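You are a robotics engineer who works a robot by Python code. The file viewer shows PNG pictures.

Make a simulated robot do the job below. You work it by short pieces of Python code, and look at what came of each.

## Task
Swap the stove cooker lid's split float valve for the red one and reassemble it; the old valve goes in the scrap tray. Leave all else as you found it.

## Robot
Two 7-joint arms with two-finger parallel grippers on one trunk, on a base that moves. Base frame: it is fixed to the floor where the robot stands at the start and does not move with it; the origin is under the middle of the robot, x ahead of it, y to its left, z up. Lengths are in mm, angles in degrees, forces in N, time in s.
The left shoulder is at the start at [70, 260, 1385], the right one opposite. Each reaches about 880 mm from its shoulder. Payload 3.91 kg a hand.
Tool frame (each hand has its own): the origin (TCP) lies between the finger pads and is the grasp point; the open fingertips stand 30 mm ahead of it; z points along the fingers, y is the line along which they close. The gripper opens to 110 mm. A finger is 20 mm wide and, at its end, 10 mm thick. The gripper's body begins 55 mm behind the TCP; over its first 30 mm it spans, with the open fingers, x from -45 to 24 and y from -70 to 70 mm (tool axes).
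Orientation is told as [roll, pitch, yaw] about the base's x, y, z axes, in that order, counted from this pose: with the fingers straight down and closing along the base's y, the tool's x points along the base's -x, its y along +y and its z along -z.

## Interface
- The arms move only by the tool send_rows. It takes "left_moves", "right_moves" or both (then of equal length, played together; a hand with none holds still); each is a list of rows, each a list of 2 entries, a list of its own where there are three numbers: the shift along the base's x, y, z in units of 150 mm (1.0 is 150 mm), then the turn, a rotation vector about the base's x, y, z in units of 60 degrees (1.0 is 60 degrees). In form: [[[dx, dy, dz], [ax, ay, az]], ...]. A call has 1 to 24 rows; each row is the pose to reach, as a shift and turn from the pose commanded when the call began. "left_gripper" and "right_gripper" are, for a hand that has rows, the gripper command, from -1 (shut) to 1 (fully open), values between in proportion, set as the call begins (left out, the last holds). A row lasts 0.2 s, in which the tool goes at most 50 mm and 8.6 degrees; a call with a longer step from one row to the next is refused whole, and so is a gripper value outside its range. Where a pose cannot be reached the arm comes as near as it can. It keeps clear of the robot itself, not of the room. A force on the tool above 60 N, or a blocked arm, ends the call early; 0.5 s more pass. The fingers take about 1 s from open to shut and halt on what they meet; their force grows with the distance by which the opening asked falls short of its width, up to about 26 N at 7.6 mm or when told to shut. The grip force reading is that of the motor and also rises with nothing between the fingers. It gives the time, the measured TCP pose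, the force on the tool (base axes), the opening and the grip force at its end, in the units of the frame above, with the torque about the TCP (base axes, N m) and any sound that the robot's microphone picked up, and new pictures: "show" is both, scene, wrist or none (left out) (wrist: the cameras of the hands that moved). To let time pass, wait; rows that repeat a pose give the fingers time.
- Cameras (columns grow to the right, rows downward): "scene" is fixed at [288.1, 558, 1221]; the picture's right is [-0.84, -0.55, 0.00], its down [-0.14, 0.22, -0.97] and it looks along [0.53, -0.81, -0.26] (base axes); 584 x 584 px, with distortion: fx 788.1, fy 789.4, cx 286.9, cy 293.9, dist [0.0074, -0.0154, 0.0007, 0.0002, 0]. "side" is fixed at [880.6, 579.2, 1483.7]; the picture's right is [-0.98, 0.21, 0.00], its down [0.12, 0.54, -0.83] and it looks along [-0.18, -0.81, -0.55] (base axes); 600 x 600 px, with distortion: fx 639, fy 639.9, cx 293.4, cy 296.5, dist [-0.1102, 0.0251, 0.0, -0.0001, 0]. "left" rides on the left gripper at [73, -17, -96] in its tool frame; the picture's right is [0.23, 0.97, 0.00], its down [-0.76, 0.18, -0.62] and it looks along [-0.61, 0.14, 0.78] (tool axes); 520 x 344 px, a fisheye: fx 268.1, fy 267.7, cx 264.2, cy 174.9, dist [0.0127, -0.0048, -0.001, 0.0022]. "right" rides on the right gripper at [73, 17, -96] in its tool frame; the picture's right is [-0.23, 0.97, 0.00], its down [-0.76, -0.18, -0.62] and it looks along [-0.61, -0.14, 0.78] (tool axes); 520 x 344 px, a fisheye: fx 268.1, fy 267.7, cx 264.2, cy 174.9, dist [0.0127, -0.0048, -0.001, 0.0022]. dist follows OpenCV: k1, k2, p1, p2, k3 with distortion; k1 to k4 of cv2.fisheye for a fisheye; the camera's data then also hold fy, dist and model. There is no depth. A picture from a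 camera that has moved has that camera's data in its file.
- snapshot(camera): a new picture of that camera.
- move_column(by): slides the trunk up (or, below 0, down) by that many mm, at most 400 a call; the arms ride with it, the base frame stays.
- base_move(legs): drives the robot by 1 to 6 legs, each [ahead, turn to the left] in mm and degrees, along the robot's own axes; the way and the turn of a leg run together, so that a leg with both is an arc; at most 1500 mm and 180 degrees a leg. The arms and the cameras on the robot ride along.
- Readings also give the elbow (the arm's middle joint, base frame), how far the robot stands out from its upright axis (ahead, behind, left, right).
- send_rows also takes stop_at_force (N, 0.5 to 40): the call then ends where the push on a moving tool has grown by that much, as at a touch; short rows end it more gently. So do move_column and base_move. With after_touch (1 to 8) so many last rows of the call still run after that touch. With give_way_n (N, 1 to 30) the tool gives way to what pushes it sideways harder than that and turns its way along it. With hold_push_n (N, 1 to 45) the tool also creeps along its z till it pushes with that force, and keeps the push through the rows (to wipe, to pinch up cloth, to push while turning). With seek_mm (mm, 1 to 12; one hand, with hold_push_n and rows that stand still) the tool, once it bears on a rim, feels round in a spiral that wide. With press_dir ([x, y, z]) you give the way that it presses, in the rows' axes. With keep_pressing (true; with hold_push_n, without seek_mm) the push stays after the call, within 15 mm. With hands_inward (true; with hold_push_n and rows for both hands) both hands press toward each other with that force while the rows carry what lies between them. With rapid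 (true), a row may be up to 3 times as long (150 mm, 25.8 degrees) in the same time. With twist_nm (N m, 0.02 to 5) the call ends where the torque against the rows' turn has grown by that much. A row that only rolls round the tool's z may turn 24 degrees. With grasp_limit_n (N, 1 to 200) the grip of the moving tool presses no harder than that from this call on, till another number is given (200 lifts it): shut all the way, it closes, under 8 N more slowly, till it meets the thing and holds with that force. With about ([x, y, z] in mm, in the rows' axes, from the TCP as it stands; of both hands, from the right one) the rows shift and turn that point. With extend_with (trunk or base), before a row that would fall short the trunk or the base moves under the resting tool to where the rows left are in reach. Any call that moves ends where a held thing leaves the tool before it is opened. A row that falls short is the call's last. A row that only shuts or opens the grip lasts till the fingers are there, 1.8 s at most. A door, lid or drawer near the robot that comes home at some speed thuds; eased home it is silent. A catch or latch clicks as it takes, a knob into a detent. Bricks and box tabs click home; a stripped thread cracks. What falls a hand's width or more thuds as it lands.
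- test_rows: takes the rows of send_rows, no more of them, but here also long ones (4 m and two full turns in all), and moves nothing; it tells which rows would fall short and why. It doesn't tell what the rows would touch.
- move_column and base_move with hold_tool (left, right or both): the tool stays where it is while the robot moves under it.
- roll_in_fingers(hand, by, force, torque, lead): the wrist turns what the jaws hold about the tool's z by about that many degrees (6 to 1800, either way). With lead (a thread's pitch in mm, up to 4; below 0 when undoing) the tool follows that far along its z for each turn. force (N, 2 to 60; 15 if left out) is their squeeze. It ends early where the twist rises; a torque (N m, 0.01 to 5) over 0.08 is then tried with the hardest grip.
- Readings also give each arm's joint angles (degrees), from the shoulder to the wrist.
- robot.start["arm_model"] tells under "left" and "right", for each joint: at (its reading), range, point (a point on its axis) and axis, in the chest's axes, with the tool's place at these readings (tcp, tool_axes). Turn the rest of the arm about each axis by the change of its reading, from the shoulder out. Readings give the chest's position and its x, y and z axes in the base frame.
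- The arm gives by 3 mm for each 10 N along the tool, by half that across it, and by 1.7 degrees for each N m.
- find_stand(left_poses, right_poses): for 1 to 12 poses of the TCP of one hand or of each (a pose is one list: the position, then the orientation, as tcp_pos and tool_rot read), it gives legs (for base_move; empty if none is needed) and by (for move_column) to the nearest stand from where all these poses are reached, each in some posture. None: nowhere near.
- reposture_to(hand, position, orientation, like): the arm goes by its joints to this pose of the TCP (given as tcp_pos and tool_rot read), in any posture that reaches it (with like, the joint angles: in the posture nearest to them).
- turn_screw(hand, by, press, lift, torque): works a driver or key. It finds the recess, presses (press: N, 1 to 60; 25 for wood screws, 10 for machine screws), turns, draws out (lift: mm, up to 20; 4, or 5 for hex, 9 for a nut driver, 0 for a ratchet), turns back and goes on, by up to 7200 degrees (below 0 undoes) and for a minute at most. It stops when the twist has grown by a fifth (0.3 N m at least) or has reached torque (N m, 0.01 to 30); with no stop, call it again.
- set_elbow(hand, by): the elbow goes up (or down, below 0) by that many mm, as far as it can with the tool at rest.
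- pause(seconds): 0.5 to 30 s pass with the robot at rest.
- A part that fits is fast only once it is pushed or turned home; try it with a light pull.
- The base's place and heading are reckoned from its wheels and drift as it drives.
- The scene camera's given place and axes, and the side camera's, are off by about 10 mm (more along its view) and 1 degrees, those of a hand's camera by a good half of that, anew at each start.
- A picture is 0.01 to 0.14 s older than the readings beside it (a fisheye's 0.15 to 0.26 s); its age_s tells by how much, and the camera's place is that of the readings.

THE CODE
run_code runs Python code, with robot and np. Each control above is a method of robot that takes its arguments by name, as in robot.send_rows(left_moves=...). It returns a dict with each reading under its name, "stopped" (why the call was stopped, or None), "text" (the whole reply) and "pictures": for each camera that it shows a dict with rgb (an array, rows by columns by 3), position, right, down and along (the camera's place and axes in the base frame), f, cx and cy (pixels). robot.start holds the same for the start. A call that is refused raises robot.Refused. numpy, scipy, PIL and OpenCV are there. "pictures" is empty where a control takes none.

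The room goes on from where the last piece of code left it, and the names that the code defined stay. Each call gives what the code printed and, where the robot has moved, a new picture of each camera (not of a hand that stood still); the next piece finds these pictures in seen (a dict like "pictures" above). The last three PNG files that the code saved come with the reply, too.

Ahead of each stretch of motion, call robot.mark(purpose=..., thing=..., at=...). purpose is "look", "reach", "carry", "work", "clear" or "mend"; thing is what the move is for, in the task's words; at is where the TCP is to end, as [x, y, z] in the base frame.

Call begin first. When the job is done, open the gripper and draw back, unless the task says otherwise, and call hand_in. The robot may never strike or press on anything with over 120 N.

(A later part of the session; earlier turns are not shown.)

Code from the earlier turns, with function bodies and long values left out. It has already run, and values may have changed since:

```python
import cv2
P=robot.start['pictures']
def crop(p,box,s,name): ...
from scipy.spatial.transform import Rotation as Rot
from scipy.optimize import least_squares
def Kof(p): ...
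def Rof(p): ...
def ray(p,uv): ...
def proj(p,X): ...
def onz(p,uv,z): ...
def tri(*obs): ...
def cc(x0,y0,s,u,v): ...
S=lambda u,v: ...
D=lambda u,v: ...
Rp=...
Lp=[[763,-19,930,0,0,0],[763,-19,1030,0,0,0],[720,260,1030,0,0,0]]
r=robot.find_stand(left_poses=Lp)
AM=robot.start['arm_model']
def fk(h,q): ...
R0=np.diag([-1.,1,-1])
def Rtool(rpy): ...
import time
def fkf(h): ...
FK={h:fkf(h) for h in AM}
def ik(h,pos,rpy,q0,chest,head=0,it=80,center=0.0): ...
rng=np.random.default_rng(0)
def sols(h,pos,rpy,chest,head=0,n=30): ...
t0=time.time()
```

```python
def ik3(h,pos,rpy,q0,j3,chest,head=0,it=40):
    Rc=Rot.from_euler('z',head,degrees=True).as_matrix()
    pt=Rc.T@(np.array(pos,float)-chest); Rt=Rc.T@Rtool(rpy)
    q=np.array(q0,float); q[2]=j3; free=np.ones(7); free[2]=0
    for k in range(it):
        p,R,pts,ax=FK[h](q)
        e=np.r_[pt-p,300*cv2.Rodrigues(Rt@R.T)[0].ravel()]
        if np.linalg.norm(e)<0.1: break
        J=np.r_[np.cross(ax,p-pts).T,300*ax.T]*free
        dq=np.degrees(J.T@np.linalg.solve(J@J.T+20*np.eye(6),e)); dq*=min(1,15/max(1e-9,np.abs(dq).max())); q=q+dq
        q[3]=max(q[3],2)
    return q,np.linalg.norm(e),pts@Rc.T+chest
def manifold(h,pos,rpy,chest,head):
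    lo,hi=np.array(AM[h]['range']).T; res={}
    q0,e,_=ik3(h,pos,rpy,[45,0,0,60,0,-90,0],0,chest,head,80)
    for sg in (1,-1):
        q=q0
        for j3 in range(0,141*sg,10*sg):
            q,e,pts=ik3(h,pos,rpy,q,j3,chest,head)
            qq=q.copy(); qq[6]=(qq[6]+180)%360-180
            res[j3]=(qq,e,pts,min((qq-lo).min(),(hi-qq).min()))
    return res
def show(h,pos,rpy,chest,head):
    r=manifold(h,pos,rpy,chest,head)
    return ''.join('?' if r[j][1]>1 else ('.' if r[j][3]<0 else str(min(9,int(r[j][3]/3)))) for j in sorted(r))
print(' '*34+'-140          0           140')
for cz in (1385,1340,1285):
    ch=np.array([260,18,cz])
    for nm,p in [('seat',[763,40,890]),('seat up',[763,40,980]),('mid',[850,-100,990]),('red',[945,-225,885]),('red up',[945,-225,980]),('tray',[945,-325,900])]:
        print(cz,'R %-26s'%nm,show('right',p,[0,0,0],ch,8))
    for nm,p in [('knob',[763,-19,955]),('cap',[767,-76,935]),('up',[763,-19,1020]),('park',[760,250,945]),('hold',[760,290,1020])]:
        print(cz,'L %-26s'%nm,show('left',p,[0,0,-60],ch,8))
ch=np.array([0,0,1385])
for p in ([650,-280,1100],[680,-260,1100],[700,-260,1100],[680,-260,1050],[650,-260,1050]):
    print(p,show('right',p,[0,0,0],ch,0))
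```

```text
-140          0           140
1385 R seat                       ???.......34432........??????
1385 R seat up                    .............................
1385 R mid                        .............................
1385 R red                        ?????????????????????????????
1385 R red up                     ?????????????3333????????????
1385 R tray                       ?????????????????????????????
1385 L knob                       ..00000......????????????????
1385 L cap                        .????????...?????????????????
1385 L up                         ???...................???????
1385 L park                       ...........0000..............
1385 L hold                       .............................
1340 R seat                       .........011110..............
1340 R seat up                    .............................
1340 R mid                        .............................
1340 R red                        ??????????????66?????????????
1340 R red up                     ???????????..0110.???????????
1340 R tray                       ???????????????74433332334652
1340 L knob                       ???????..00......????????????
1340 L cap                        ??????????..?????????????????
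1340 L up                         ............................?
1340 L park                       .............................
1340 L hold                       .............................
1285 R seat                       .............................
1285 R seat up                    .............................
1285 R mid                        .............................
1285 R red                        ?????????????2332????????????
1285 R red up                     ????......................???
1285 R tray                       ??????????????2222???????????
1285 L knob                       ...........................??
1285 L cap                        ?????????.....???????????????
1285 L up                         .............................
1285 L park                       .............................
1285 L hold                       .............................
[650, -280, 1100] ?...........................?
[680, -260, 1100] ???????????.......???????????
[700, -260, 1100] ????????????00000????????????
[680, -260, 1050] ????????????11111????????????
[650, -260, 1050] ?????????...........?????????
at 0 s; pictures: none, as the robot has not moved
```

```python
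def dump(h,p,rpy,ch,head):
    r=manifold(h,p,rpy,np.array(ch),head); print(h,p,ch)
    for j in sorted(r)[::2]: print('  ',r[j][0].round(),round(r[j][1],1),r[j][2][3].round())
dump('right',[763,40,890],[0,0,0],[260,18,1340],8)
dump('left',[763,-19,955],[0,0,-60],[260,18,1340],8)
dump('right',[650,-280,1100],[0,0,0],[0,0,1385],0)
```

```text
right [763, 40, 890] [260, 18, 1340]
   [  66.  -11. -140.   41.  139. -193.  -14.] 0.0 [ 676.  -97. 1167.]
   [  61.   -6. -120.   49.  128. -174.  -21.] 0.0 [ 674. -122. 1148.]
   [  55.   -3. -100.   57.  117. -155.  -25.] 0.0 [ 660. -140. 1118.]
   [  46.   -2.  -80.   65.  103. -136.  -25.] 0.0 [ 632. -149. 1083.]
   [  36.   -3.  -60.   75.   78. -120.  -13.] 0.0 [ 590. -153. 1044.]
   [  26.   -5.  -40.   84.   36. -111.   12.] 0.0 [ 540. -149. 1013.]
   [  21.  -12.  -20.   86.  -10. -110.   40.] 0.0 [ 509. -122. 1006.]
   [  22.  -20.    0.   81.  -53. -113.   66.] 0.0 [ 508.  -80. 1022.]
   [  28.  -28.   20.   72.  -85. -123.   85.] 0.1 [ 525.  -40. 1053.]
   [  34.  -34.   40.   64. -104. -137.   93.] 0.0 [ 540.  -10. 1084.]
   [  41.  -38.   60.   58. -115. -152.   94.] 0.0 [ 554.    8. 1112.]
   [  48.  -39.   80.   53. -124. -166.   92.] 0.0 [ 570.   17. 1137.]
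   [  55.  -39.  100.   47. -132. -181.   87.] 0.0 [ 588.   16. 1156.]
   [  61.  -36.  120.   39. -140. -197.   81.] 0.0 [ 608.    7. 1168.]
   [  62.  -31.  140.   24. -151. -216.   70.] 0.0 [ 624.  -16. 1163.]
left [763, -19, 955] [260, 18, 1340]
   [  66.  -30. -140.   17.  126. -207.  -93.] 16.9 [ 578.  103. 1169.]
   [  62.  -30. -120.   17.  118. -186. -103.] 11.9 [ 568.   86. 1171.]
   [  58.  -33. -100.   13.  115. -166. -113.] 8.1 [ 590.  123. 1169.]
   [  55.  -34.  -80.   16.  114. -145. -118.] 4.1 [ 577.  110. 1159.]
   [  43.  -24.  -60.   58.   72. -118.  -78.] 0.1 [ 554.  144. 1103.]
   [  32.  -23.  -40.   72.   15. -111.  -37.] 0.0 [ 517.  150. 1065.]
   [  31.  -28.  -20.   70.  -34. -112.   -4.] 0.0 [ 509.  126. 1072.]
   [  36.  -34.    0.   57.  -74. -118.   26.] 0.1 [ 531.  104. 1106.]
   [  48.  -36.   20.   32. -104. -130.   54.] 0.4 [ 572.  106. 1155.]
   [  52.  -38.   40.   22. -111. -149.   57.] 8.2 [ 556.   82. 1157.]
   [  53.  -42.   60.   22. -114. -167.   52.] 9.1 [ 592.  118. 1176.]
   [  55.  -45.   80.   22. -119. -185.   46.] 10.4 [ 582.  105. 1173.]
   [  57.  -40.  100.    2. -122. -210.   49.] 21.9 [ 569.   75. 1186.]
   [  60.  -42.  120.    2. -131. -226.   35.] 35.3 [ 572.   71. 1198.]
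   [  63.  -41.  140.    2. -151. -240.   12.] 58.8 [ 583.   79. 1209.]
right [650, -280, 1100] [0, 0, 1385]
   [  75.    7. -140.    2.  109. -231.  -84.] 35.3 [ 430. -285. 1266.]
   [  77.   10. -120.   15.  113. -206.  -76.] 0.1 [ 434. -300. 1287.]
   [  75.   13. -100.   29.  109. -184.  -72.] 0.0 [ 432. -317. 1285.]
   [  71.   15.  -80.   40.  101. -165.  -68.] 0.0 [ 424. -328. 1268.]
   [  65.   15.  -60.   50.   89. -147.  -61.] 0.1 [ 413. -331. 1240.]
   [  57.   13.  -40.   61.   69. -133.  -47.] 0.1 [ 397. -325. 1203.]
   [  51.    9.  -20.   70.   39. -124.  -27.] 0.0 [ 379. -306. 1169.]
   [  48.    2.    0.   74.    2. -122.   -4.] 0.0 [ 370. -273. 1154.]
   [  50.   -5.   20.   71.  -34. -124.   20.] 0.0 [ 379. -239. 1166.]
   [  57.   -9.   40.   63.  -66. -132.   41.] 0.1 [ 398. -219. 1199.]
   [  64.  -11.   60.   51.  -88. -145.   56.] 0.1 [ 416. -213. 1237.]
   [  71.  -11.   80.   40. -101. -163.   64.] 0.0 [ 428. -216. 1266.]
   [  75.  -10.  100.   30. -109. -183.   68.] 0.0 [ 434. -227. 1285.]
   [  77.   -6.  120.   16. -113. -205.   72.] 0.1 [ 436. -244. 1288.]
   [  75.   -3.  140.    2. -110. -229.   80.] 31.3 [ 431. -260. 1267.]
at 0 s; pictures: none, as the robot has not moved
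```

```python
def bestA(h,pos,rpy,chest,head,sg=1):
    lo,hi=np.array(AM[h]['range']).T; best=(-99,None,None)
    q=np.array([95,-10,sg*120,70,sg*60,20,-sg*130.])
    for j3 in (120,110,100,130,140):
        if j3==130: q=q120
        q,e,pts=ik3(h,pos,rpy,q,sg*j3,chest,head,25)
        if j3==120:q120=q.copy()
        if e>1: continue
        m=np.minimum(q-lo,hi-q)[:6]; m[3]-=15; m=m.min()
        if m>best[0]: best=(m,q.copy(),pts)
    return best
poses={'seat':[763,40,890],'seatup':[763,40,990],'knob':[763,-19,955],'knobup':[763,-19,1020],'red':[945,-225,885],'redup':[945,-225,980],'tray':[945,-320,900],'plate':[740,-310,880],'plateup':[740,-310,1000],'park':[900,-100,870]}
print(list(poses))
t0=time.time()
for (bx,by,hd) in [(230,60,35),(230,100,30),(230,100,40),(220,150,25),(220,150,35),(220,200,20),(220,200,30),(240,0,45),(240,40,45)]:
  for cz in (1285,1200):
    ch=np.array([bx,by,cz])
    print((bx,by,hd,cz),[round(bestA('right',p,[0,0,0],ch,hd)[0]) for p in poses.values()])
print(time.time()-t0)
```

```text
['seat', 'seatup', 'knob', 'knobup', 'red', 'redup', 'tray', 'plate', 'plateup', 'park']
(230, 60, 35, 1285) [5, 4, 3, -1, 23, 27, 22, 15, 5, 24]
(230, 60, 35, 1200) [5, 1, -2, -3, 27, 27, 27, 7, 1, 26]
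(230, 100, 30, 1285) [5, 4, 5, 1, 22, 26, 19, 21, 10, 24]
(230, 100, 30, 1200) [4, 2, 0, -1, 26, 27, 26, 12, 7, 25]
(230, 100, 40, 1285) [7, -3, -2, -7, 22, 27, 20, 17, 9, 23]
(230, 100, 40, 1200) [-2, -6, -8, -8, 27, 31, 27, -23, -75, 27]
(220, 150, 25, 1285) [7, 6, 9, 5, 19, 22, 10, 23, 19, 24]
(220, 150, 25, 1200) [6, 6, 4, 4, 21, 25, 17, 20, 17, 24]
(220, 150, 35, 1285) [10, 1, 2, -2, 20, 27, 17, 21, -16, 23]
(220, 150, 35, 1200) [2, -3, -3, -4, 27, 27, 27, -12, 14, 27]
(220, 200, 20, 1285) [7, 7, 12, 9, 16, 17, -99, 23, 27, 23]
(220, 200, 20, 1200) [7, 7, 8, 7, 17, 17, -99, 27, 25, 23]
(220, 200, 30, 1285) [12, 3, 6, 2, 17, 24, -99, 22, -46, 23]
(220, 200, 30, 1200) [4, 0, 1, 0, 23, 27, 3, 17, 22, 27]
(240, 0, 45, 1285) [7, 0, -3, -7, 24, 27, 25, 7, -51, 23]
(240, 0, 45, 1200) [1, -4, -8, -9, 27, 29, 27, -3, -94, 22]
(240, 40, 45, 1285) [5, -4, -5, -10, 24, 27, 24, 8, 0, 23]
(240, 40, 45, 1200) [-3, -7, -10, -11, 27, 31, 27, -6, -99, 21]
3.2208104133605957
at 0 s; pictures: none, as the robot has not moved
```

```python
poses={'seat':[763,40,890],'seatup':[763,40,980],'knob':[763,-19,955],'knobup':[763,-19,1010],'red':[945,-225,885],'redup':[945,-225,980],'tray':[945,-315,900],'plate':[750,-310,880],'plateup':[750,-310,1000]}
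res=[]
for bx in (150,180,210,240):
 for by in (80,130,180,230):
  for hd in (15,22,29,36):
   for cz in (1330,1270):
    ch=np.array([bx,by,cz]); ms=[]
    for k in ('tray','seatup','red','seat','knobup','plateup'):
        ms.append(round(bestA('right',poses[k],[0,0,0],ch,hd)[0]))
        if ms[-1]<3: break
    res.append((min(ms),(bx,by,hd,cz),ms))
res.sort(key=lambda r:-r[0])
for r in res[:20]: print(r)
```

```text
(7, (180, 80, 36, 1330), [7, 9, 18, 10, 11, 21])
(7, (180, 80, 36, 1270), [17, 9, 19, 9, 7, 16])
(5, (210, 80, 36, 1330), [17, 7, 20, 7, 5, 15])
(5, (210, 130, 29, 1270), [17, 7, 20, 7, 5, 18])
(3, (240, 180, 22, 1270), [17, 5, 19, 6, 3, 22])
(2, (210, 80, 29, 1330), [17, 2])
(2, (210, 80, 29, 1270), [18, 2])
(2, (240, 130, 29, 1330), [17, 6, 21, 7, 2])
(2, (240, 130, 29, 1270), [20, 2])
(1, (180, 80, 29, 1270), [1])
(1, (210, 80, 36, 1270), [20, 5, 22, 7, 1])
(1, (210, 180, 36, 1270), [3, 1])
(1, (240, 130, 36, 1330), [17, 1])
(1, (240, 180, 29, 1330), [7, 5, 19, 10, 1])
(0, (210, 130, 22, 1270), [5, 0])
(0, (240, 80, 36, 1270), [24, 0])
(0, (240, 180, 29, 1270), [17, 0])
(-1, (210, 130, 29, 1330), [-1])
(-1, (210, 130, 36, 1270), [17, 3, 21, 10, -1])
(-1, (240, 80, 29, 1330), [19, -1])
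at 0 s; pictures: none, as the robot has not moved
```

```python
for st in [(180,80,36,1300),(160,80,40,1300),(170,40,45,1300),(195,130,30,1290),(220,180,23,1290)]:
    print(st); ch=np.array([st[0],st[1],st[3]])
    for k,p in poses.items():
        m,q,pts=bestA('right',p,[0,0,0],ch,st[2])
        print('  %-8s'%k,round(m),None if q is None else (q.round(),pts[3].round()))
```

```text
(180, 80, 36, 1300)
  seat     9 (array([  94.,  -14.,  130.,  107.,   51.,   -7., -144.]), array([ 653.,  184., 1305.]))
  seatup   9 (array([ 107.,  -14.,  130.,  116.,   51.,    1., -150.]), array([ 642.,  178., 1393.]))
  knob     13 (array([  98.,  -10.,  120.,  116.,   61.,   -5., -157.]), array([ 671.,  162., 1338.]))
  knobup   9 (array([ 100.,  -13.,  110.,  120.,   70.,    0., -159.]), array([ 657.,  174., 1358.]))
  red      18 (array([  81.,   33.,  120.,   50.,   66.,   10., -141.]), array([ 764., -100., 1240.]))
  redup    23 (array([ 100.,   31.,  120.,   65.,   61.,   22., -154.]), array([ 767.,  -87., 1336.]))
  tray     17 (array([  82.,   48.,  130.,   38.,   63.,   22., -147.]), array([ 750., -194., 1246.]))
  plate    19 (array([  83.,   33.,  120.,   98.,   65.,   -9., -185.]), array([ 765., -101., 1250.]))
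  plateup  18 (array([ 112.,   34.,  110.,  111.,   54.,    6., -197.]), array([ 755., -115., 1400.]))
(160, 80, 40, 1300)
  seat     16 (array([  94.,   -7.,  130.,  106.,   51.,   -6., -146.]), array([ 657.,  185., 1306.]))
  seatup   14 (array([ 108.,   -7.,  130.,  115.,   49.,    2., -152.]), array([ 648.,  177., 1399.]))
  knob     14 (array([  99.,   -3.,  120.,  115.,   60.,   -4., -159.]), array([ 675.,  161., 1342.]))
  knobup   10 (array([ 101.,   -6.,  110.,  119.,   68.,    1., -161.]), array([ 661.,  174., 1363.]))
  red      17 (array([  83.,   42.,  130.,   47.,   59.,   19., -146.]), array([ 755., -113., 1250.]))
  redup    23 (array([  99.,   39.,  120.,   60.,   61.,   24., -153.]), array([ 759.,  -92., 1330.]))
  tray     -99 None
  plate    18 (array([  82.,   39.,  120.,   94.,   66.,   -8., -183.]), array([ 756.,  -99., 1246.]))
  plateup  21 (array([ 119.,   41.,  110.,  108.,   47.,    9., -198.]), array([ 737., -128., 1419.]))
(170, 40, 45, 1300)
  seat     17 (array([  94.,   -6.,  130.,  109.,   51.,   -9., -144.]), array([ 658.,  187., 1305.]))
  seatup   11 (array([ 102.,  -10.,  120.,  118.,   60.,   -2., -149.]), array([ 636.,  198., 1364.]))
  knob     11 (array([  91.,   -6.,  110.,  118.,   72.,   -8., -156.]), array([ 666.,  179., 1298.]))
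  knobup   6 (array([ 101.,   -5.,  110.,  123.,   68.,   -0., -161.]), array([ 664.,  174., 1365.]))
  red      18 (array([  81.,   39.,  120.,   57.,   66.,    7., -144.]), array([ 779.,  -85., 1243.]))
  redup    27 (array([ 104.,   39.,  120.,   72.,   55.,   22., -160.]), array([ 779.,  -83., 1353.]))
  tray     17 (array([  85.,   54.,  130.,   50.,   59.,   20., -155.]), array([ 772., -176., 1264.]))
  plate    17 (array([ 102.,   52.,  130.,  104.,   40.,   -3., -196.]), array([ 776., -163., 1327.]))
  plateup  -17 (array([ 187.,   59.,  110.,  115.,  -24.,    8., -217.]), array([ 635., -341., 1472.]))
(195, 130, 30, 1290)
  seat     7 (array([  95.,  -16.,  130.,  109.,   52.,   -7., -149.]), array([ 666.,  194., 1304.]))
  seatup   7 (array([ 114.,  -11.,  140.,  118.,   40.,    3., -157.]), array([ 664.,  161., 1422.]))
  knob     12 (array([ 100.,  -11.,  120.,  117.,   61.,   -4., -162.]), array([ 685.,  169., 1338.]))
  knobup   8 (array([ 102.,  -15.,  110.,  121.,   70.,    2., -164.]), array([ 671.,  181., 1357.]))
  red      17 (array([  82.,   32.,  120.,   45.,   67.,   13., -141.]), array([ 759., -101., 1234.]))
  redup    21 (array([  99.,   30.,  120.,   61.,   63.,   24., -154.]), array([ 763.,  -85., 1327.]))
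  tray     -1 (array([  75.,   52.,  140.,   16.,   68.,   33., -139.]), array([ 717., -229., 1212.]))
  plate    22 (array([  87.,   33.,  120.,   95.,   62.,   -5., -187.]), array([ 761., -105., 1259.]))
  plateup  22 (array([ 112.,   32.,  110.,  107.,   55.,    9., -198.]), array([ 747., -110., 1394.]))
(220, 180, 23, 1290)
  seat     7 (array([ 100.,  -14.,  140.,  111.,   42.,   -6., -157.]), array([ 697.,  181., 1332.]))
  seatup   7 (array([ 114.,  -15.,  140.,  119.,   42.,    2., -162.]), array([ 677.,  174., 1419.]))
  knob     11 (array([ 106.,  -10.,  130.,  118.,   50.,   -3., -169.]), array([ 708.,  152., 1372.]))
  knobup   7 (array([ 108.,  -15.,  120.,  122.,   60.,    3., -170.]), array([ 689.,  171., 1393.]))
  red      17 (array([  86.,   30.,  130.,   45.,   59.,   23., -150.]), array([ 756., -105., 1246.]))
  redup    19 (array([  98.,   27.,  120.,   56.,   65.,   24., -153.]), array([ 761.,  -83., 1318.]))
  tray     -99 None
  plate    23 (array([  87.,   30.,  120.,   91.,   61.,   -3., -188.]), array([ 757., -105., 1260.]))
  plateup  25 (array([ 108.,   28.,  110.,  102.,   59.,   10., -197.]), array([ 748., -102., 1380.]))
at 0 s; pictures: none, as the robot has not moved
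```

```python
ch=np.array([175,67,1300])
for k,p in poses.items():
    m,q,pts=bestA('right',p,[0,0,-90],ch,42)
    print('  %-8s'%k,round(m),None if q is None else (q.round(),pts[3].round()))
robot.mark(purpose='reach',thing='lid knob',at=[790,210,1058])
r=robot.base_move(legs=[[192,42]])
print(r['text'])
```

```text
seat     16 (array([ 94.,  -7., 130., 110.,  51.,  -9., -56.]), array([ 666.,  192., 1305.]))
  seatup   11 (array([102., -11., 120., 118.,  60.,  -2., -61.]), array([ 644.,  205., 1364.]))
  knob     10 (array([ 91.,  -6., 110., 119.,  72.,  -8., -69.]), array([ 675.,  183., 1298.]))
  knobup   6 (array([101.,  -6., 110., 123.,  68.,  -1., -73.]), array([ 672.,  178., 1364.]))
  red      18 (array([ 81.,  38., 120.,  54.,  66.,   8., -54.]), array([ 776.,  -86., 1241.]))
  redup    27 (array([103.,  38., 120.,  70.,  57.,  22., -69.]), array([ 778.,  -81., 1348.]))
  tray     17 (array([ 83.,  53., 130.,  43.,  62.,  21., -62.]), array([ 764., -180., 1254.]))
  plate    17 (array([ 101.,   50.,  130.,  102.,   41.,   -2., -107.]), array([ 772., -157., 1323.]))
  plateup  -29 (array([ 199.,   62.,  110.,  113.,  -37.,    8., -133.]), array([ 605., -364., 1447.]))
t: 2.8
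left_tcp_pos: [494.9, 602.1, 1169.3]
left_tool_rot: [0.0, 0.1, 42.2]
left_wrist_force: [0.5, 0.2, -0.1]
left_wrist_torque: [-0.05, -0.07, 0.01]
left_gripper_width: 109.9
left_grip_force: 0.1
left_joint angles: [101.6, 17.9, -102.9, 76.2, -83.7, 13.0, 147.8]
left_elbow: [256.3, 611.5, 1453.8]
right_tcp_pos: [786.7, 212.8, 1143.7]
right_tool_rot: [0.0, 0.1, 42.2]
right_wrist_force: [0.6, -0.3, 0.3]
right_wrist_torque: [-0.03, 0.02, 0.01]
right_gripper_width: 109.9
right_grip_force: 0.1
right_joint angles: [110.7, -23.5, 122.5, 95.9, 64.3, 16.5, -160.6]
right_elbow: [565.4, 242.5, 1496.5]
trunk travel left (down, up): [-895.0, 45.0]
robot x, y, heading: [170.1, 62.6, 42.1]
stands out: [655.0, 284.0, 426.0, 373.0]
chest position: [170.2, 66.3, 1386.7]
chest axes: [[0.7407, 0.6718, -0.0008], [-0.6718, 0.7407, -0.0008], [0.0, 0.0011, 1.0]]
at 3 s; pictures: scene, right, left, side
```

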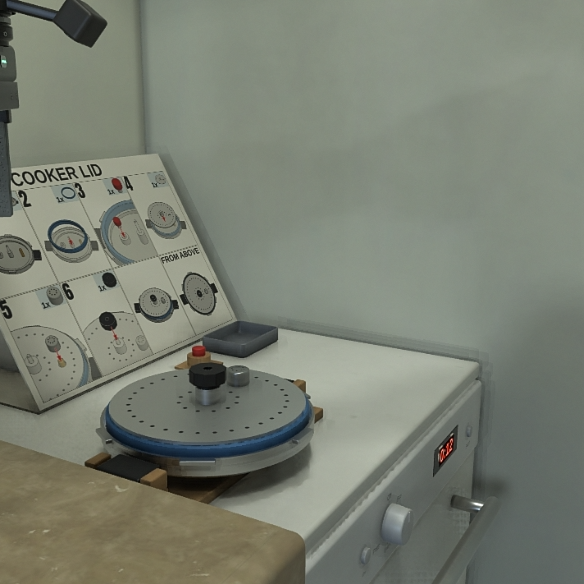

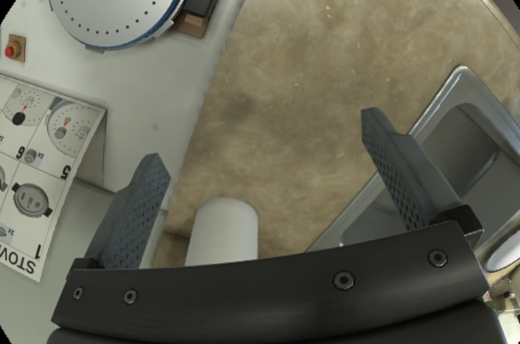

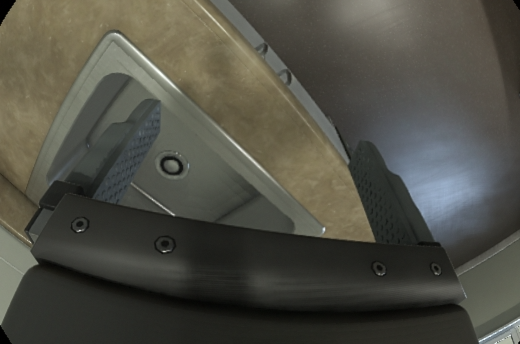

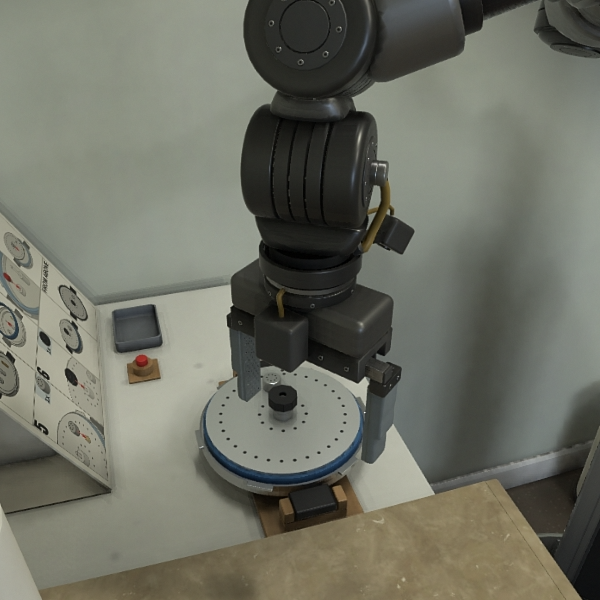

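```python
from scipy.interpolate import CubicSpline, PchipInterpolator
ST={'r':r}; LOG=[]
def cur():
    r=ST['r']; return np.array(r['right_tcp_pos'],float),np.array(r['right_tool_rot'],float)
def brief(r):
    print('t',r['t'],'pos',r['right_tcp_pos'],'rot',r['right_tool_rot'],'F',r['right_wrist_force'],'T',r['right_wrist_torque'],'w',r['right_gripper_width'],'g',r['right_grip_force'],'stopped',r['stopped'])
    print('   q',r['right_joint angles'],'elbow',r['right_elbow'],'chest',r['chest position'])
    known=('t:','left_','right_','trunk travel','robot x','stands out','chest')
    for l in r['text'].split('\n'):
        if not l.startswith(known): print('   |',l)
def keep(r,quiet=False):
    ST['r']=r; LOG.append(r)
    if not quiet: brief(r)
    return r
def mkrows(wps,yaw=None,rpy=None,step=40,ang=8.0,n=None,ease=True):
    p0,o0=cur(); W=np.array([p0]+[list(w) for w in wps],float)
    d=np.r_[0,np.cumsum(np.maximum(np.linalg.norm(np.diff(W,axis=0),axis=1),1e-3))]
    f=PchipInterpolator(d,W) if len(W)>2 else (lambda s: W[0]+np.outer(np.atleast_1d(s)/d[-1],W[1]-W[0]))
    if yaw is not None: rpy=[0,0,yaw]
    rv=np.zeros(3) if rpy is None else np.degrees((Rot.from_euler('xyz',rpy,degrees=True)*Rot.from_euler('xyz',o0,degrees=True).inv()).as_rotvec())
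    N=n or 1
    while True:
        u=np.arange(N+1)/N
        if ease and N>2: u=0.5*u+0.5*(3*u**2-2*u**3)
        X=f(u*d[-1])
        if np.linalg.norm(np.diff(X,axis=0),axis=1).max()<=step and np.diff(u).max()*np.linalg.norm(rv)<=ang: break
        N+=1
    return [[list((X[i]-p0)/150),list(rv*u[i]/60)] for i in range(1,N+1)]
def gw(w): return float(np.clip(w/55-1,-1,1))
def go(wps,yaw=None,w=None,rpy=None,step=40,ang=8.0,n=None,ease=True,hold=0,**kw):
    rows=mkrows(wps,yaw,rpy,step,ang,n,ease); rows+= [rows[-1]]*hold
    if w is not None: kw['right_gripper']=gw(w)
    return keep(robot.send_rows(right_moves=rows,**kw))
SN={}
def snap(name,cams=('right',)):
    SN[name]={'r':ST['r']}
    for c in cams:
        s=robot.snapshot(camera=c); SN[name][c]=s['pictures'][c]
        if 'right_tcp_pos' in s: SN[name]['r']=s
    return SN[name]
snap('s0',('right','scene','side'))
print({k:v for k,v in SN['s0']['right'].items() if k!='rgb'}); print(SN['s0']['r']['text'][:300])
robot.mark(purpose='reach',thing='lid knob',at=[775,90,1040])
keep(robot.move_column(by=-70))
rows=mkrows([[775,90,1040]],yaw=-25)
print(robot.test_rows(right_moves=rows)['text'])
```

```text
{'position': array([ 721.1,  176.4, 1240.6]), 'right': array([-0.48,  0.87, -0.  ]), 'down': array([0.68, 0.38, 0.62]), 'along': array([ 0.54,  0.3 , -0.78]), 'f': 268.1, 'cx': 264.2, 'cy': 174.9, 'fy': 267.7, 'dist': array([ 0.01, -0.  , -0.  ,  0.  ]), 'model': 'fisheye', 'age_s': 0.184}
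t: 2.8
left_tcp_pos: [494.9, 602.1, 1169.3]
left_tool_rot: [0.0, 0.1, 42.2]
left_wrist_force: [0.5, 0.2, -0.1]
left_wrist_torque: [-0.05, -0.07, 0.01]
left_gripper_width: 109.9
left_grip_force: 0.1
left_joint angles: [101.6, 17.9, -102.9, 76.2, -83.7, 13.0, 147.8]
left_elbow: [256.3, 611.5, 1453.8]

t 4.2 pos [786.1, 212.2, 1074.7] rot [0.0, 0.0, 42.2] F [-0.6, 0.1, 0.3] T [-0.03, 0.02, -0.04] w 109.9 g 0.1 stopped None
   q [110.9, -23.4, 122.7, 95.9, 64.2, 16.7, -160.7] elbow [562.5, 239.9, 1423.5] chest [171.2, 64.4, 1314.5]
every row is in reach
at 4 s; pictures: scene, right, left, side
```

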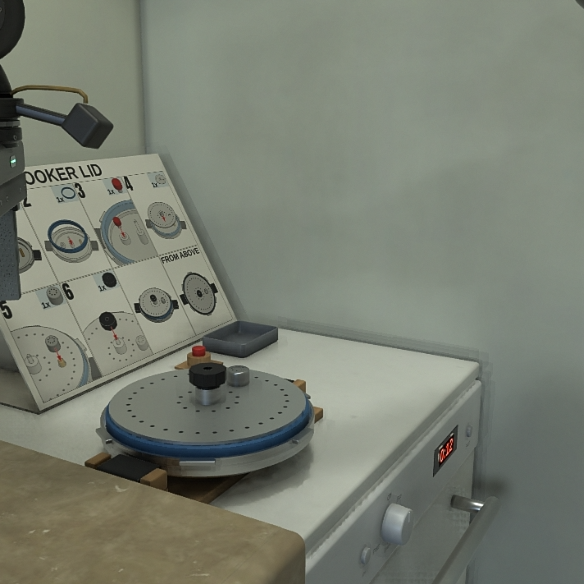

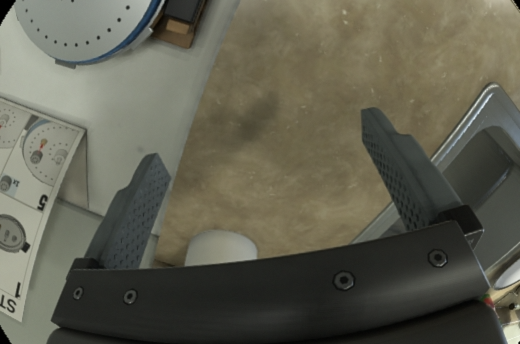

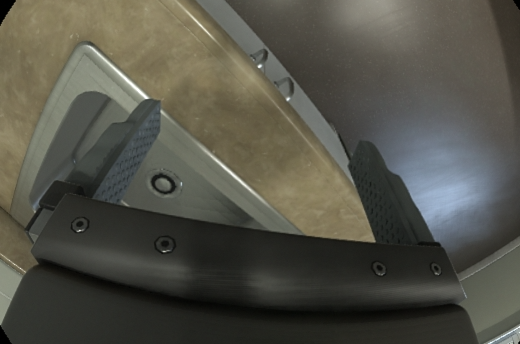

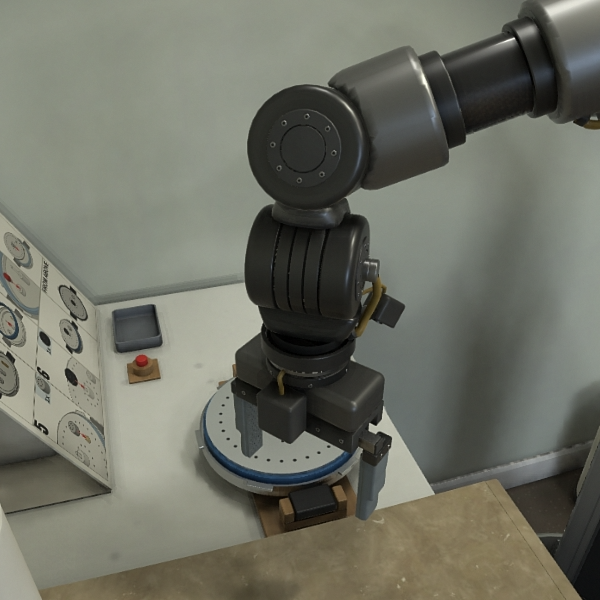

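```python
snap('s1',('right','scene','side'))
crop(SN['s0']['scene'],(0,150,240,420),4,'a.png')
go([[765,70,1035]],yaw=-25)
snap('s2',('right','scene','side'))
crop(SN['s2']['right'],(0,0,520,344),2.5,'b.png')
```

```text
t 6.9 pos [764.2, 70.7, 1034.6] rot [0.1, 0.0, -25.2] F [-0.1, -0.1, 0.2] T [0.01, 0.0, 0.02] w 109.9 g 0.0 stopped None
   q [109.7, -14.0, 123.0, 117.5, 56.8, 4.8, -121.9] elbow [616.1, 205.3, 1425.0] chest [170.4, 64.8, 1317.3]
   | right joints allow a turn about the tool's z of: [300.0, -50.0]
at 7 s; pictures: scene, right, side, a.png, b.png
```

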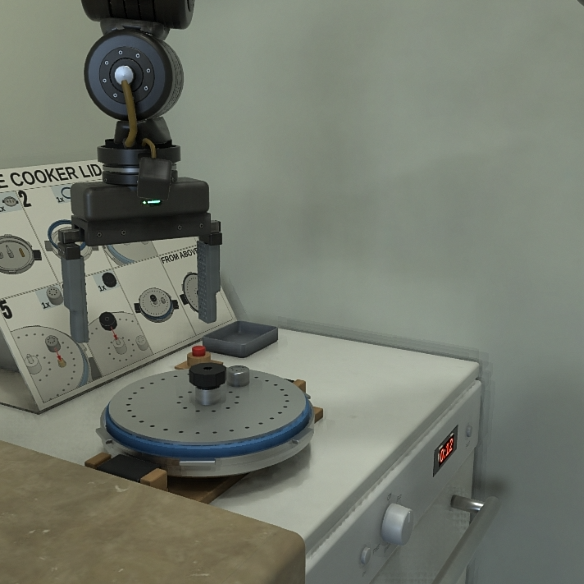

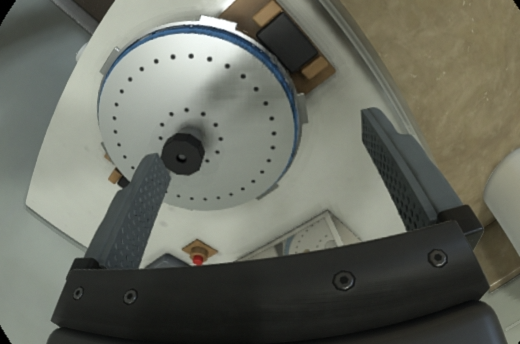

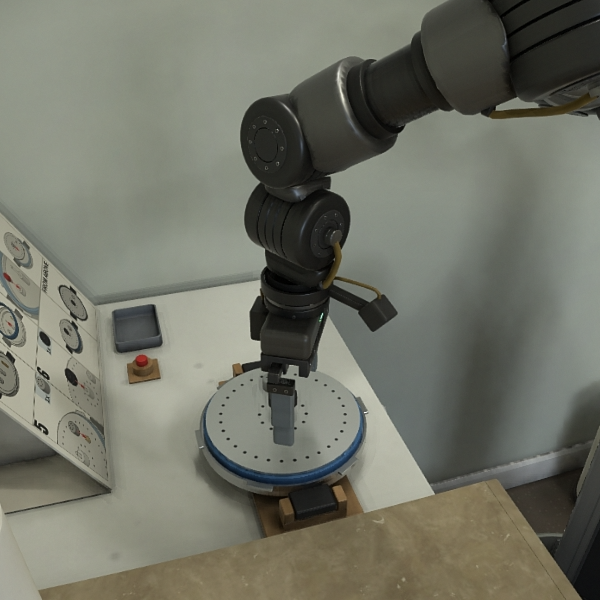

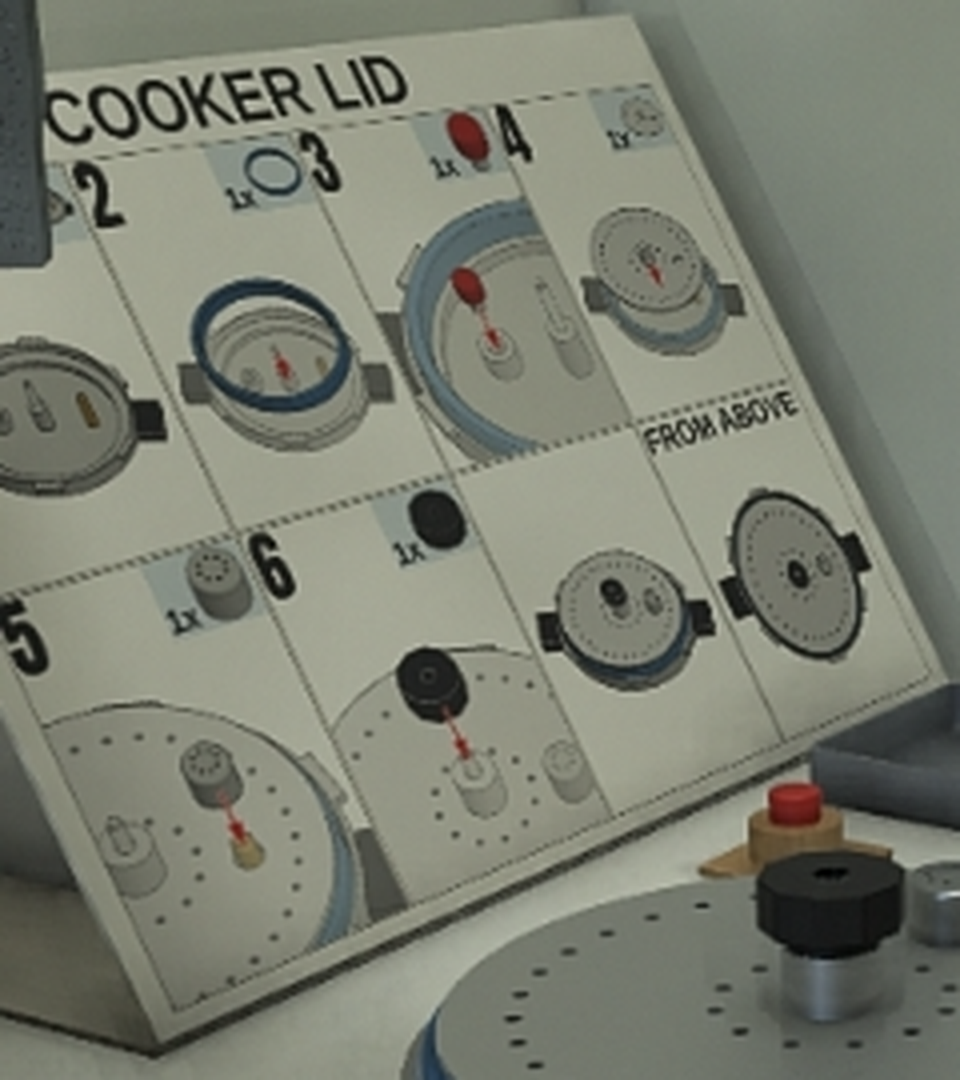

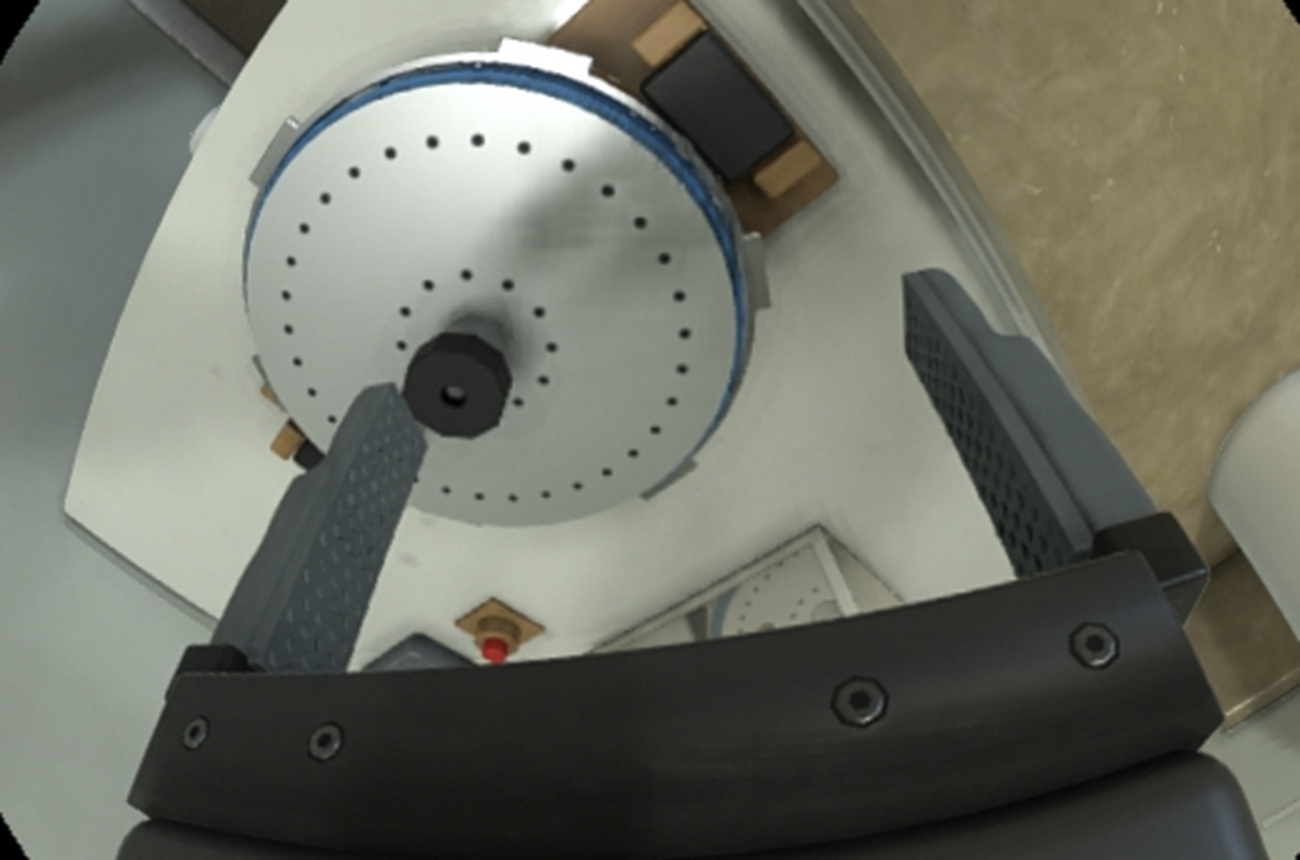

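```python
X,e=tri((SN['s2']['right'],(181.3,156.5)),D(731,416),S(550,233)); print(X,e)
robot.mark(purpose='reach',thing='lid knob',at=[762,-15,1000])
go([[762,-15,1000]],yaw=-90,w=62)
snap('s3',('right','scene','side'))
crop(SN['s3']['right'],(0,0,520,344),2.5,'b.png')
```

```text
[763.2 -22.1 937.5] [2.8, 6.9, 4.2]
t 9.4 pos [763.4, -16.1, 999.7] rot [-0.1, 0.2, -89.8] F [0.1, 0.2, 0.2] T [0.01, 0.02, 0.01] w 61.9 g 0.0 stopped None
   q [106.4, -1.3, 123.3, 120.9, 53.9, -1.4, -72.3] elbow [681.8, 151.4, 1408.7] chest [170.9, 63.4, 1315.6]
   | right joints allow a turn about the tool's z of: [240.0, -100.0]
at 9 s; pictures: scene, right, side, b.png
```

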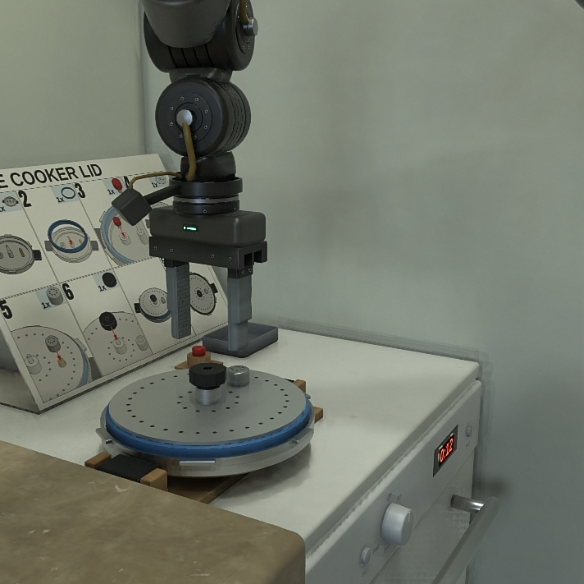

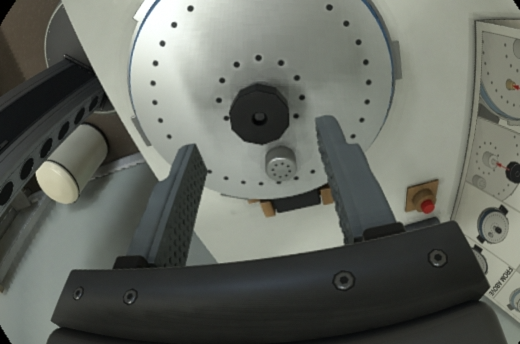

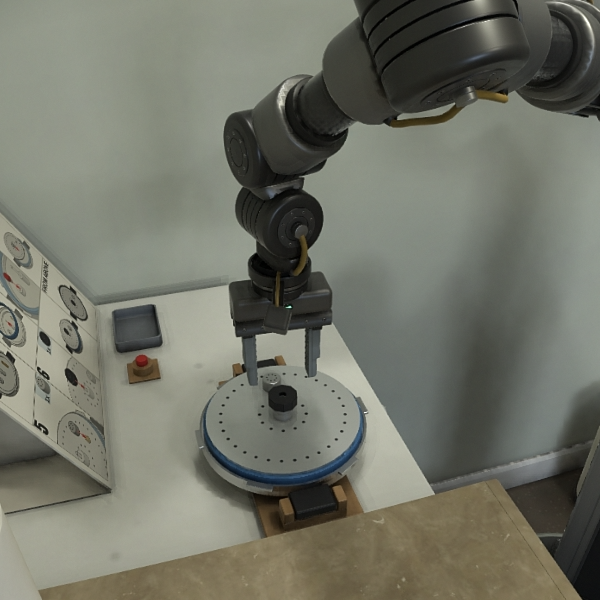

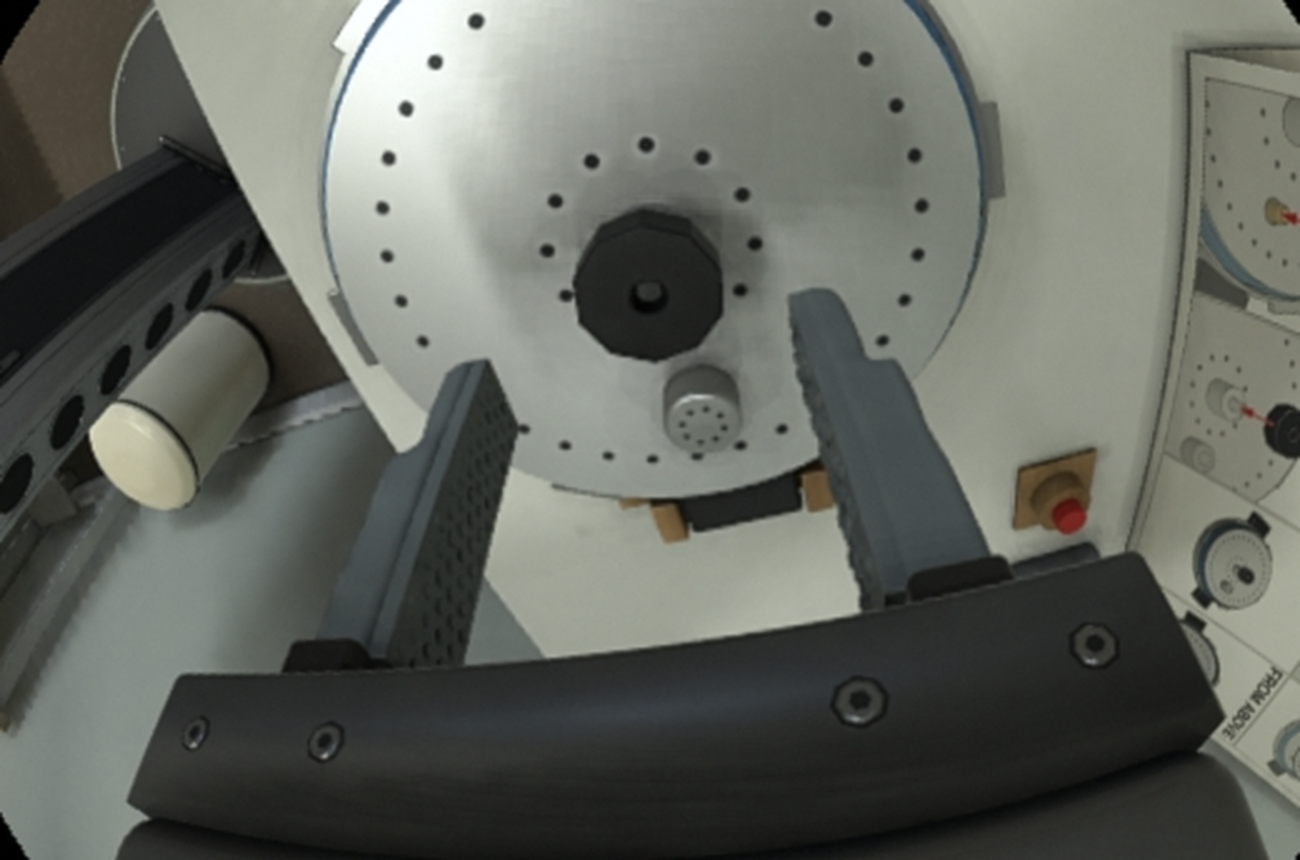

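```python
from scipy import ndimage as ndi
def blobs(p,k=9,thr=0.72,amin=2,amax=70):
    g=p['rgb'].astype(np.float32).mean(2)
    bg=cv2.morphologyEx(cv2.GaussianBlur(g,(0,0),0.6),cv2.MORPH_CLOSE,cv2.getStructuringElement(cv2.MORPH_ELLIPSE,(k,k)))
    d=g/np.maximum(bg,1); L,n=ndi.label(d<thr); out=[]
    for i,sl in enumerate(ndi.find_objects(L)):
        m=L[sl]==i+1
        if not amin<=m.sum()<=amax or max(m.shape)>10: continue
        y0,y1,x0,x1=sl[0].start-2,sl[0].stop+2,sl[1].start-2,sl[1].stop+2
        if y0<0 or x0<0 or y1>g.shape[0] or x1>g.shape[1]: continue
        gg=g[y0:y1,x0:x1]; ring=np.r_[gg[0],gg[-1],gg[:,0],gg[:,-1]]
        if ring.std()>0.12*ring.mean() or ring.mean()<70: continue
        w=np.clip(0.93-gg/np.median(ring),0,None); yy,xx=np.mgrid[y0:y1,x0:x1]
        if w.sum()>0: out.append([(w*xx).sum()/w.sum(),(w*yy).sum()/w.sum()])
    return np.array(out)
views=[('s0','right'),('s1','right'),('s2','right'),('s3','right'),('s1','scene'),('s2','side'),('s3','side')]
HB={}
for s,c in views:
    p=SN[s][c]; b=blobs(p,k=11); X=onz(p,b,900); rr=np.linalg.norm(X[:,:2]-[763,-20],axis=1)
    m=(rr<100); HB[s,c]=b[m]; X=X[m]; rr=rr[m]
    o=X[rr>58][:,:2]
    if len(o)>4:
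        f=least_squares(lambda v:np.linalg.norm(o-v[:2],axis=1)-v[2],[763,-20,80],loss='soft_l1'); 
        a=np.sort(np.degrees(np.arctan2(*(o-f.x[:2]).T[::-1])))
        print(s,c,len(o),(rr<=58).sum(),f.x,np.abs(f.fun).max().round(1),a.round(1)[:12])
        i=X[rr<=58][:,:2]-f.x[:2]
        if len(i): print('    inner',np.linalg.norm(i,axis=1).round(1),np.sort(np.degrees(np.arctan2(*i.T[::-1]))).round(1))
```

```text
s0 right 10 0 [768.18 -26.59  84.32] 0.1 [-34.8 -23.6 -12.3  -1.1  10.1  21.4  32.6  43.8  55.   66.2]
s1 right 12 0 [767.74 -30.44  85.35] 0.1 [-46.3 -35.  -23.8 -12.5  -1.3   9.9  21.3  32.5  43.7  55.   66.2  77.5]
s2 right 28 8 [764.3  -28.53  85.51] 0.3 [-170.2 -158.9 -147.7 -136.4 -125.2 -114.  -102.7  -57.9  -46.6  -35.3  -24.   -12.8]
    inner [31.9 31.9 32.1 31.9 32.  32.1 32.  32.1] [-160.7 -130.7   19.    49.1   78.9  108.7  138.9  169.2]
s3 right 30 7 [759.58 -18.63  86.29] 18.6 [-169.3 -124.8 -113.8 -102.8  -94.   -93.4  -91.6  -91.   -90.   -86.   -85.8  -82.8]
    inner [30.9 31.2 31.  31.9 31.7 32.6 33.6] [-43.1  16.2  47.2  78.7 110.4 141.7 172.2]
s1 scene 33 13 [772.96 -36.78  81.43] 24.8 [-170.5 -159.5 -148.7 -137.8 -126.6 -115.5 -104.3  -93.3  -24.4  -13.4   -2.2    8.9]
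    inner [30.5 30.5 30.8 30.7 30.6 11.7 10.5 30.5 13.3 29.7 29.9 28.3 29.1] [-160.3 -131.6 -102.2  -11.8   17.4   46.1   75.5   76.1  107.2  114.   139.   164.6  169.8]
s2 side 29 6 [765.09 -15.04  80.61] 1.4 [-170.3 -159.  -147.8 -136.6 -114.6  -80.1  -68.7  -57.4  -46.1  -35.   -23.9  -12.5]
    inner [30.3 30.4 30.3 30.4 30.3 30.3] [-160.7  -40.8  -10.5   18.8  139.3  169.2]
s3 side 32 9 [765.09 -14.71  80.43] 11.7 [-170.1 -158.8 -147.6 -136.4 -113.9 -102.6  -92.9  -87.1  -84.9  -80.2  -57.6  -46.3]
    inner [30.4 30.6 30.2 30.3 30.  30.1 29.8 29.8 29.7] [-160.1  -41.3  -11.2   18.2   48.5   79.1  109.5  139.8  169.9]
at 9 s; pictures: none, as the robot has not moved
```

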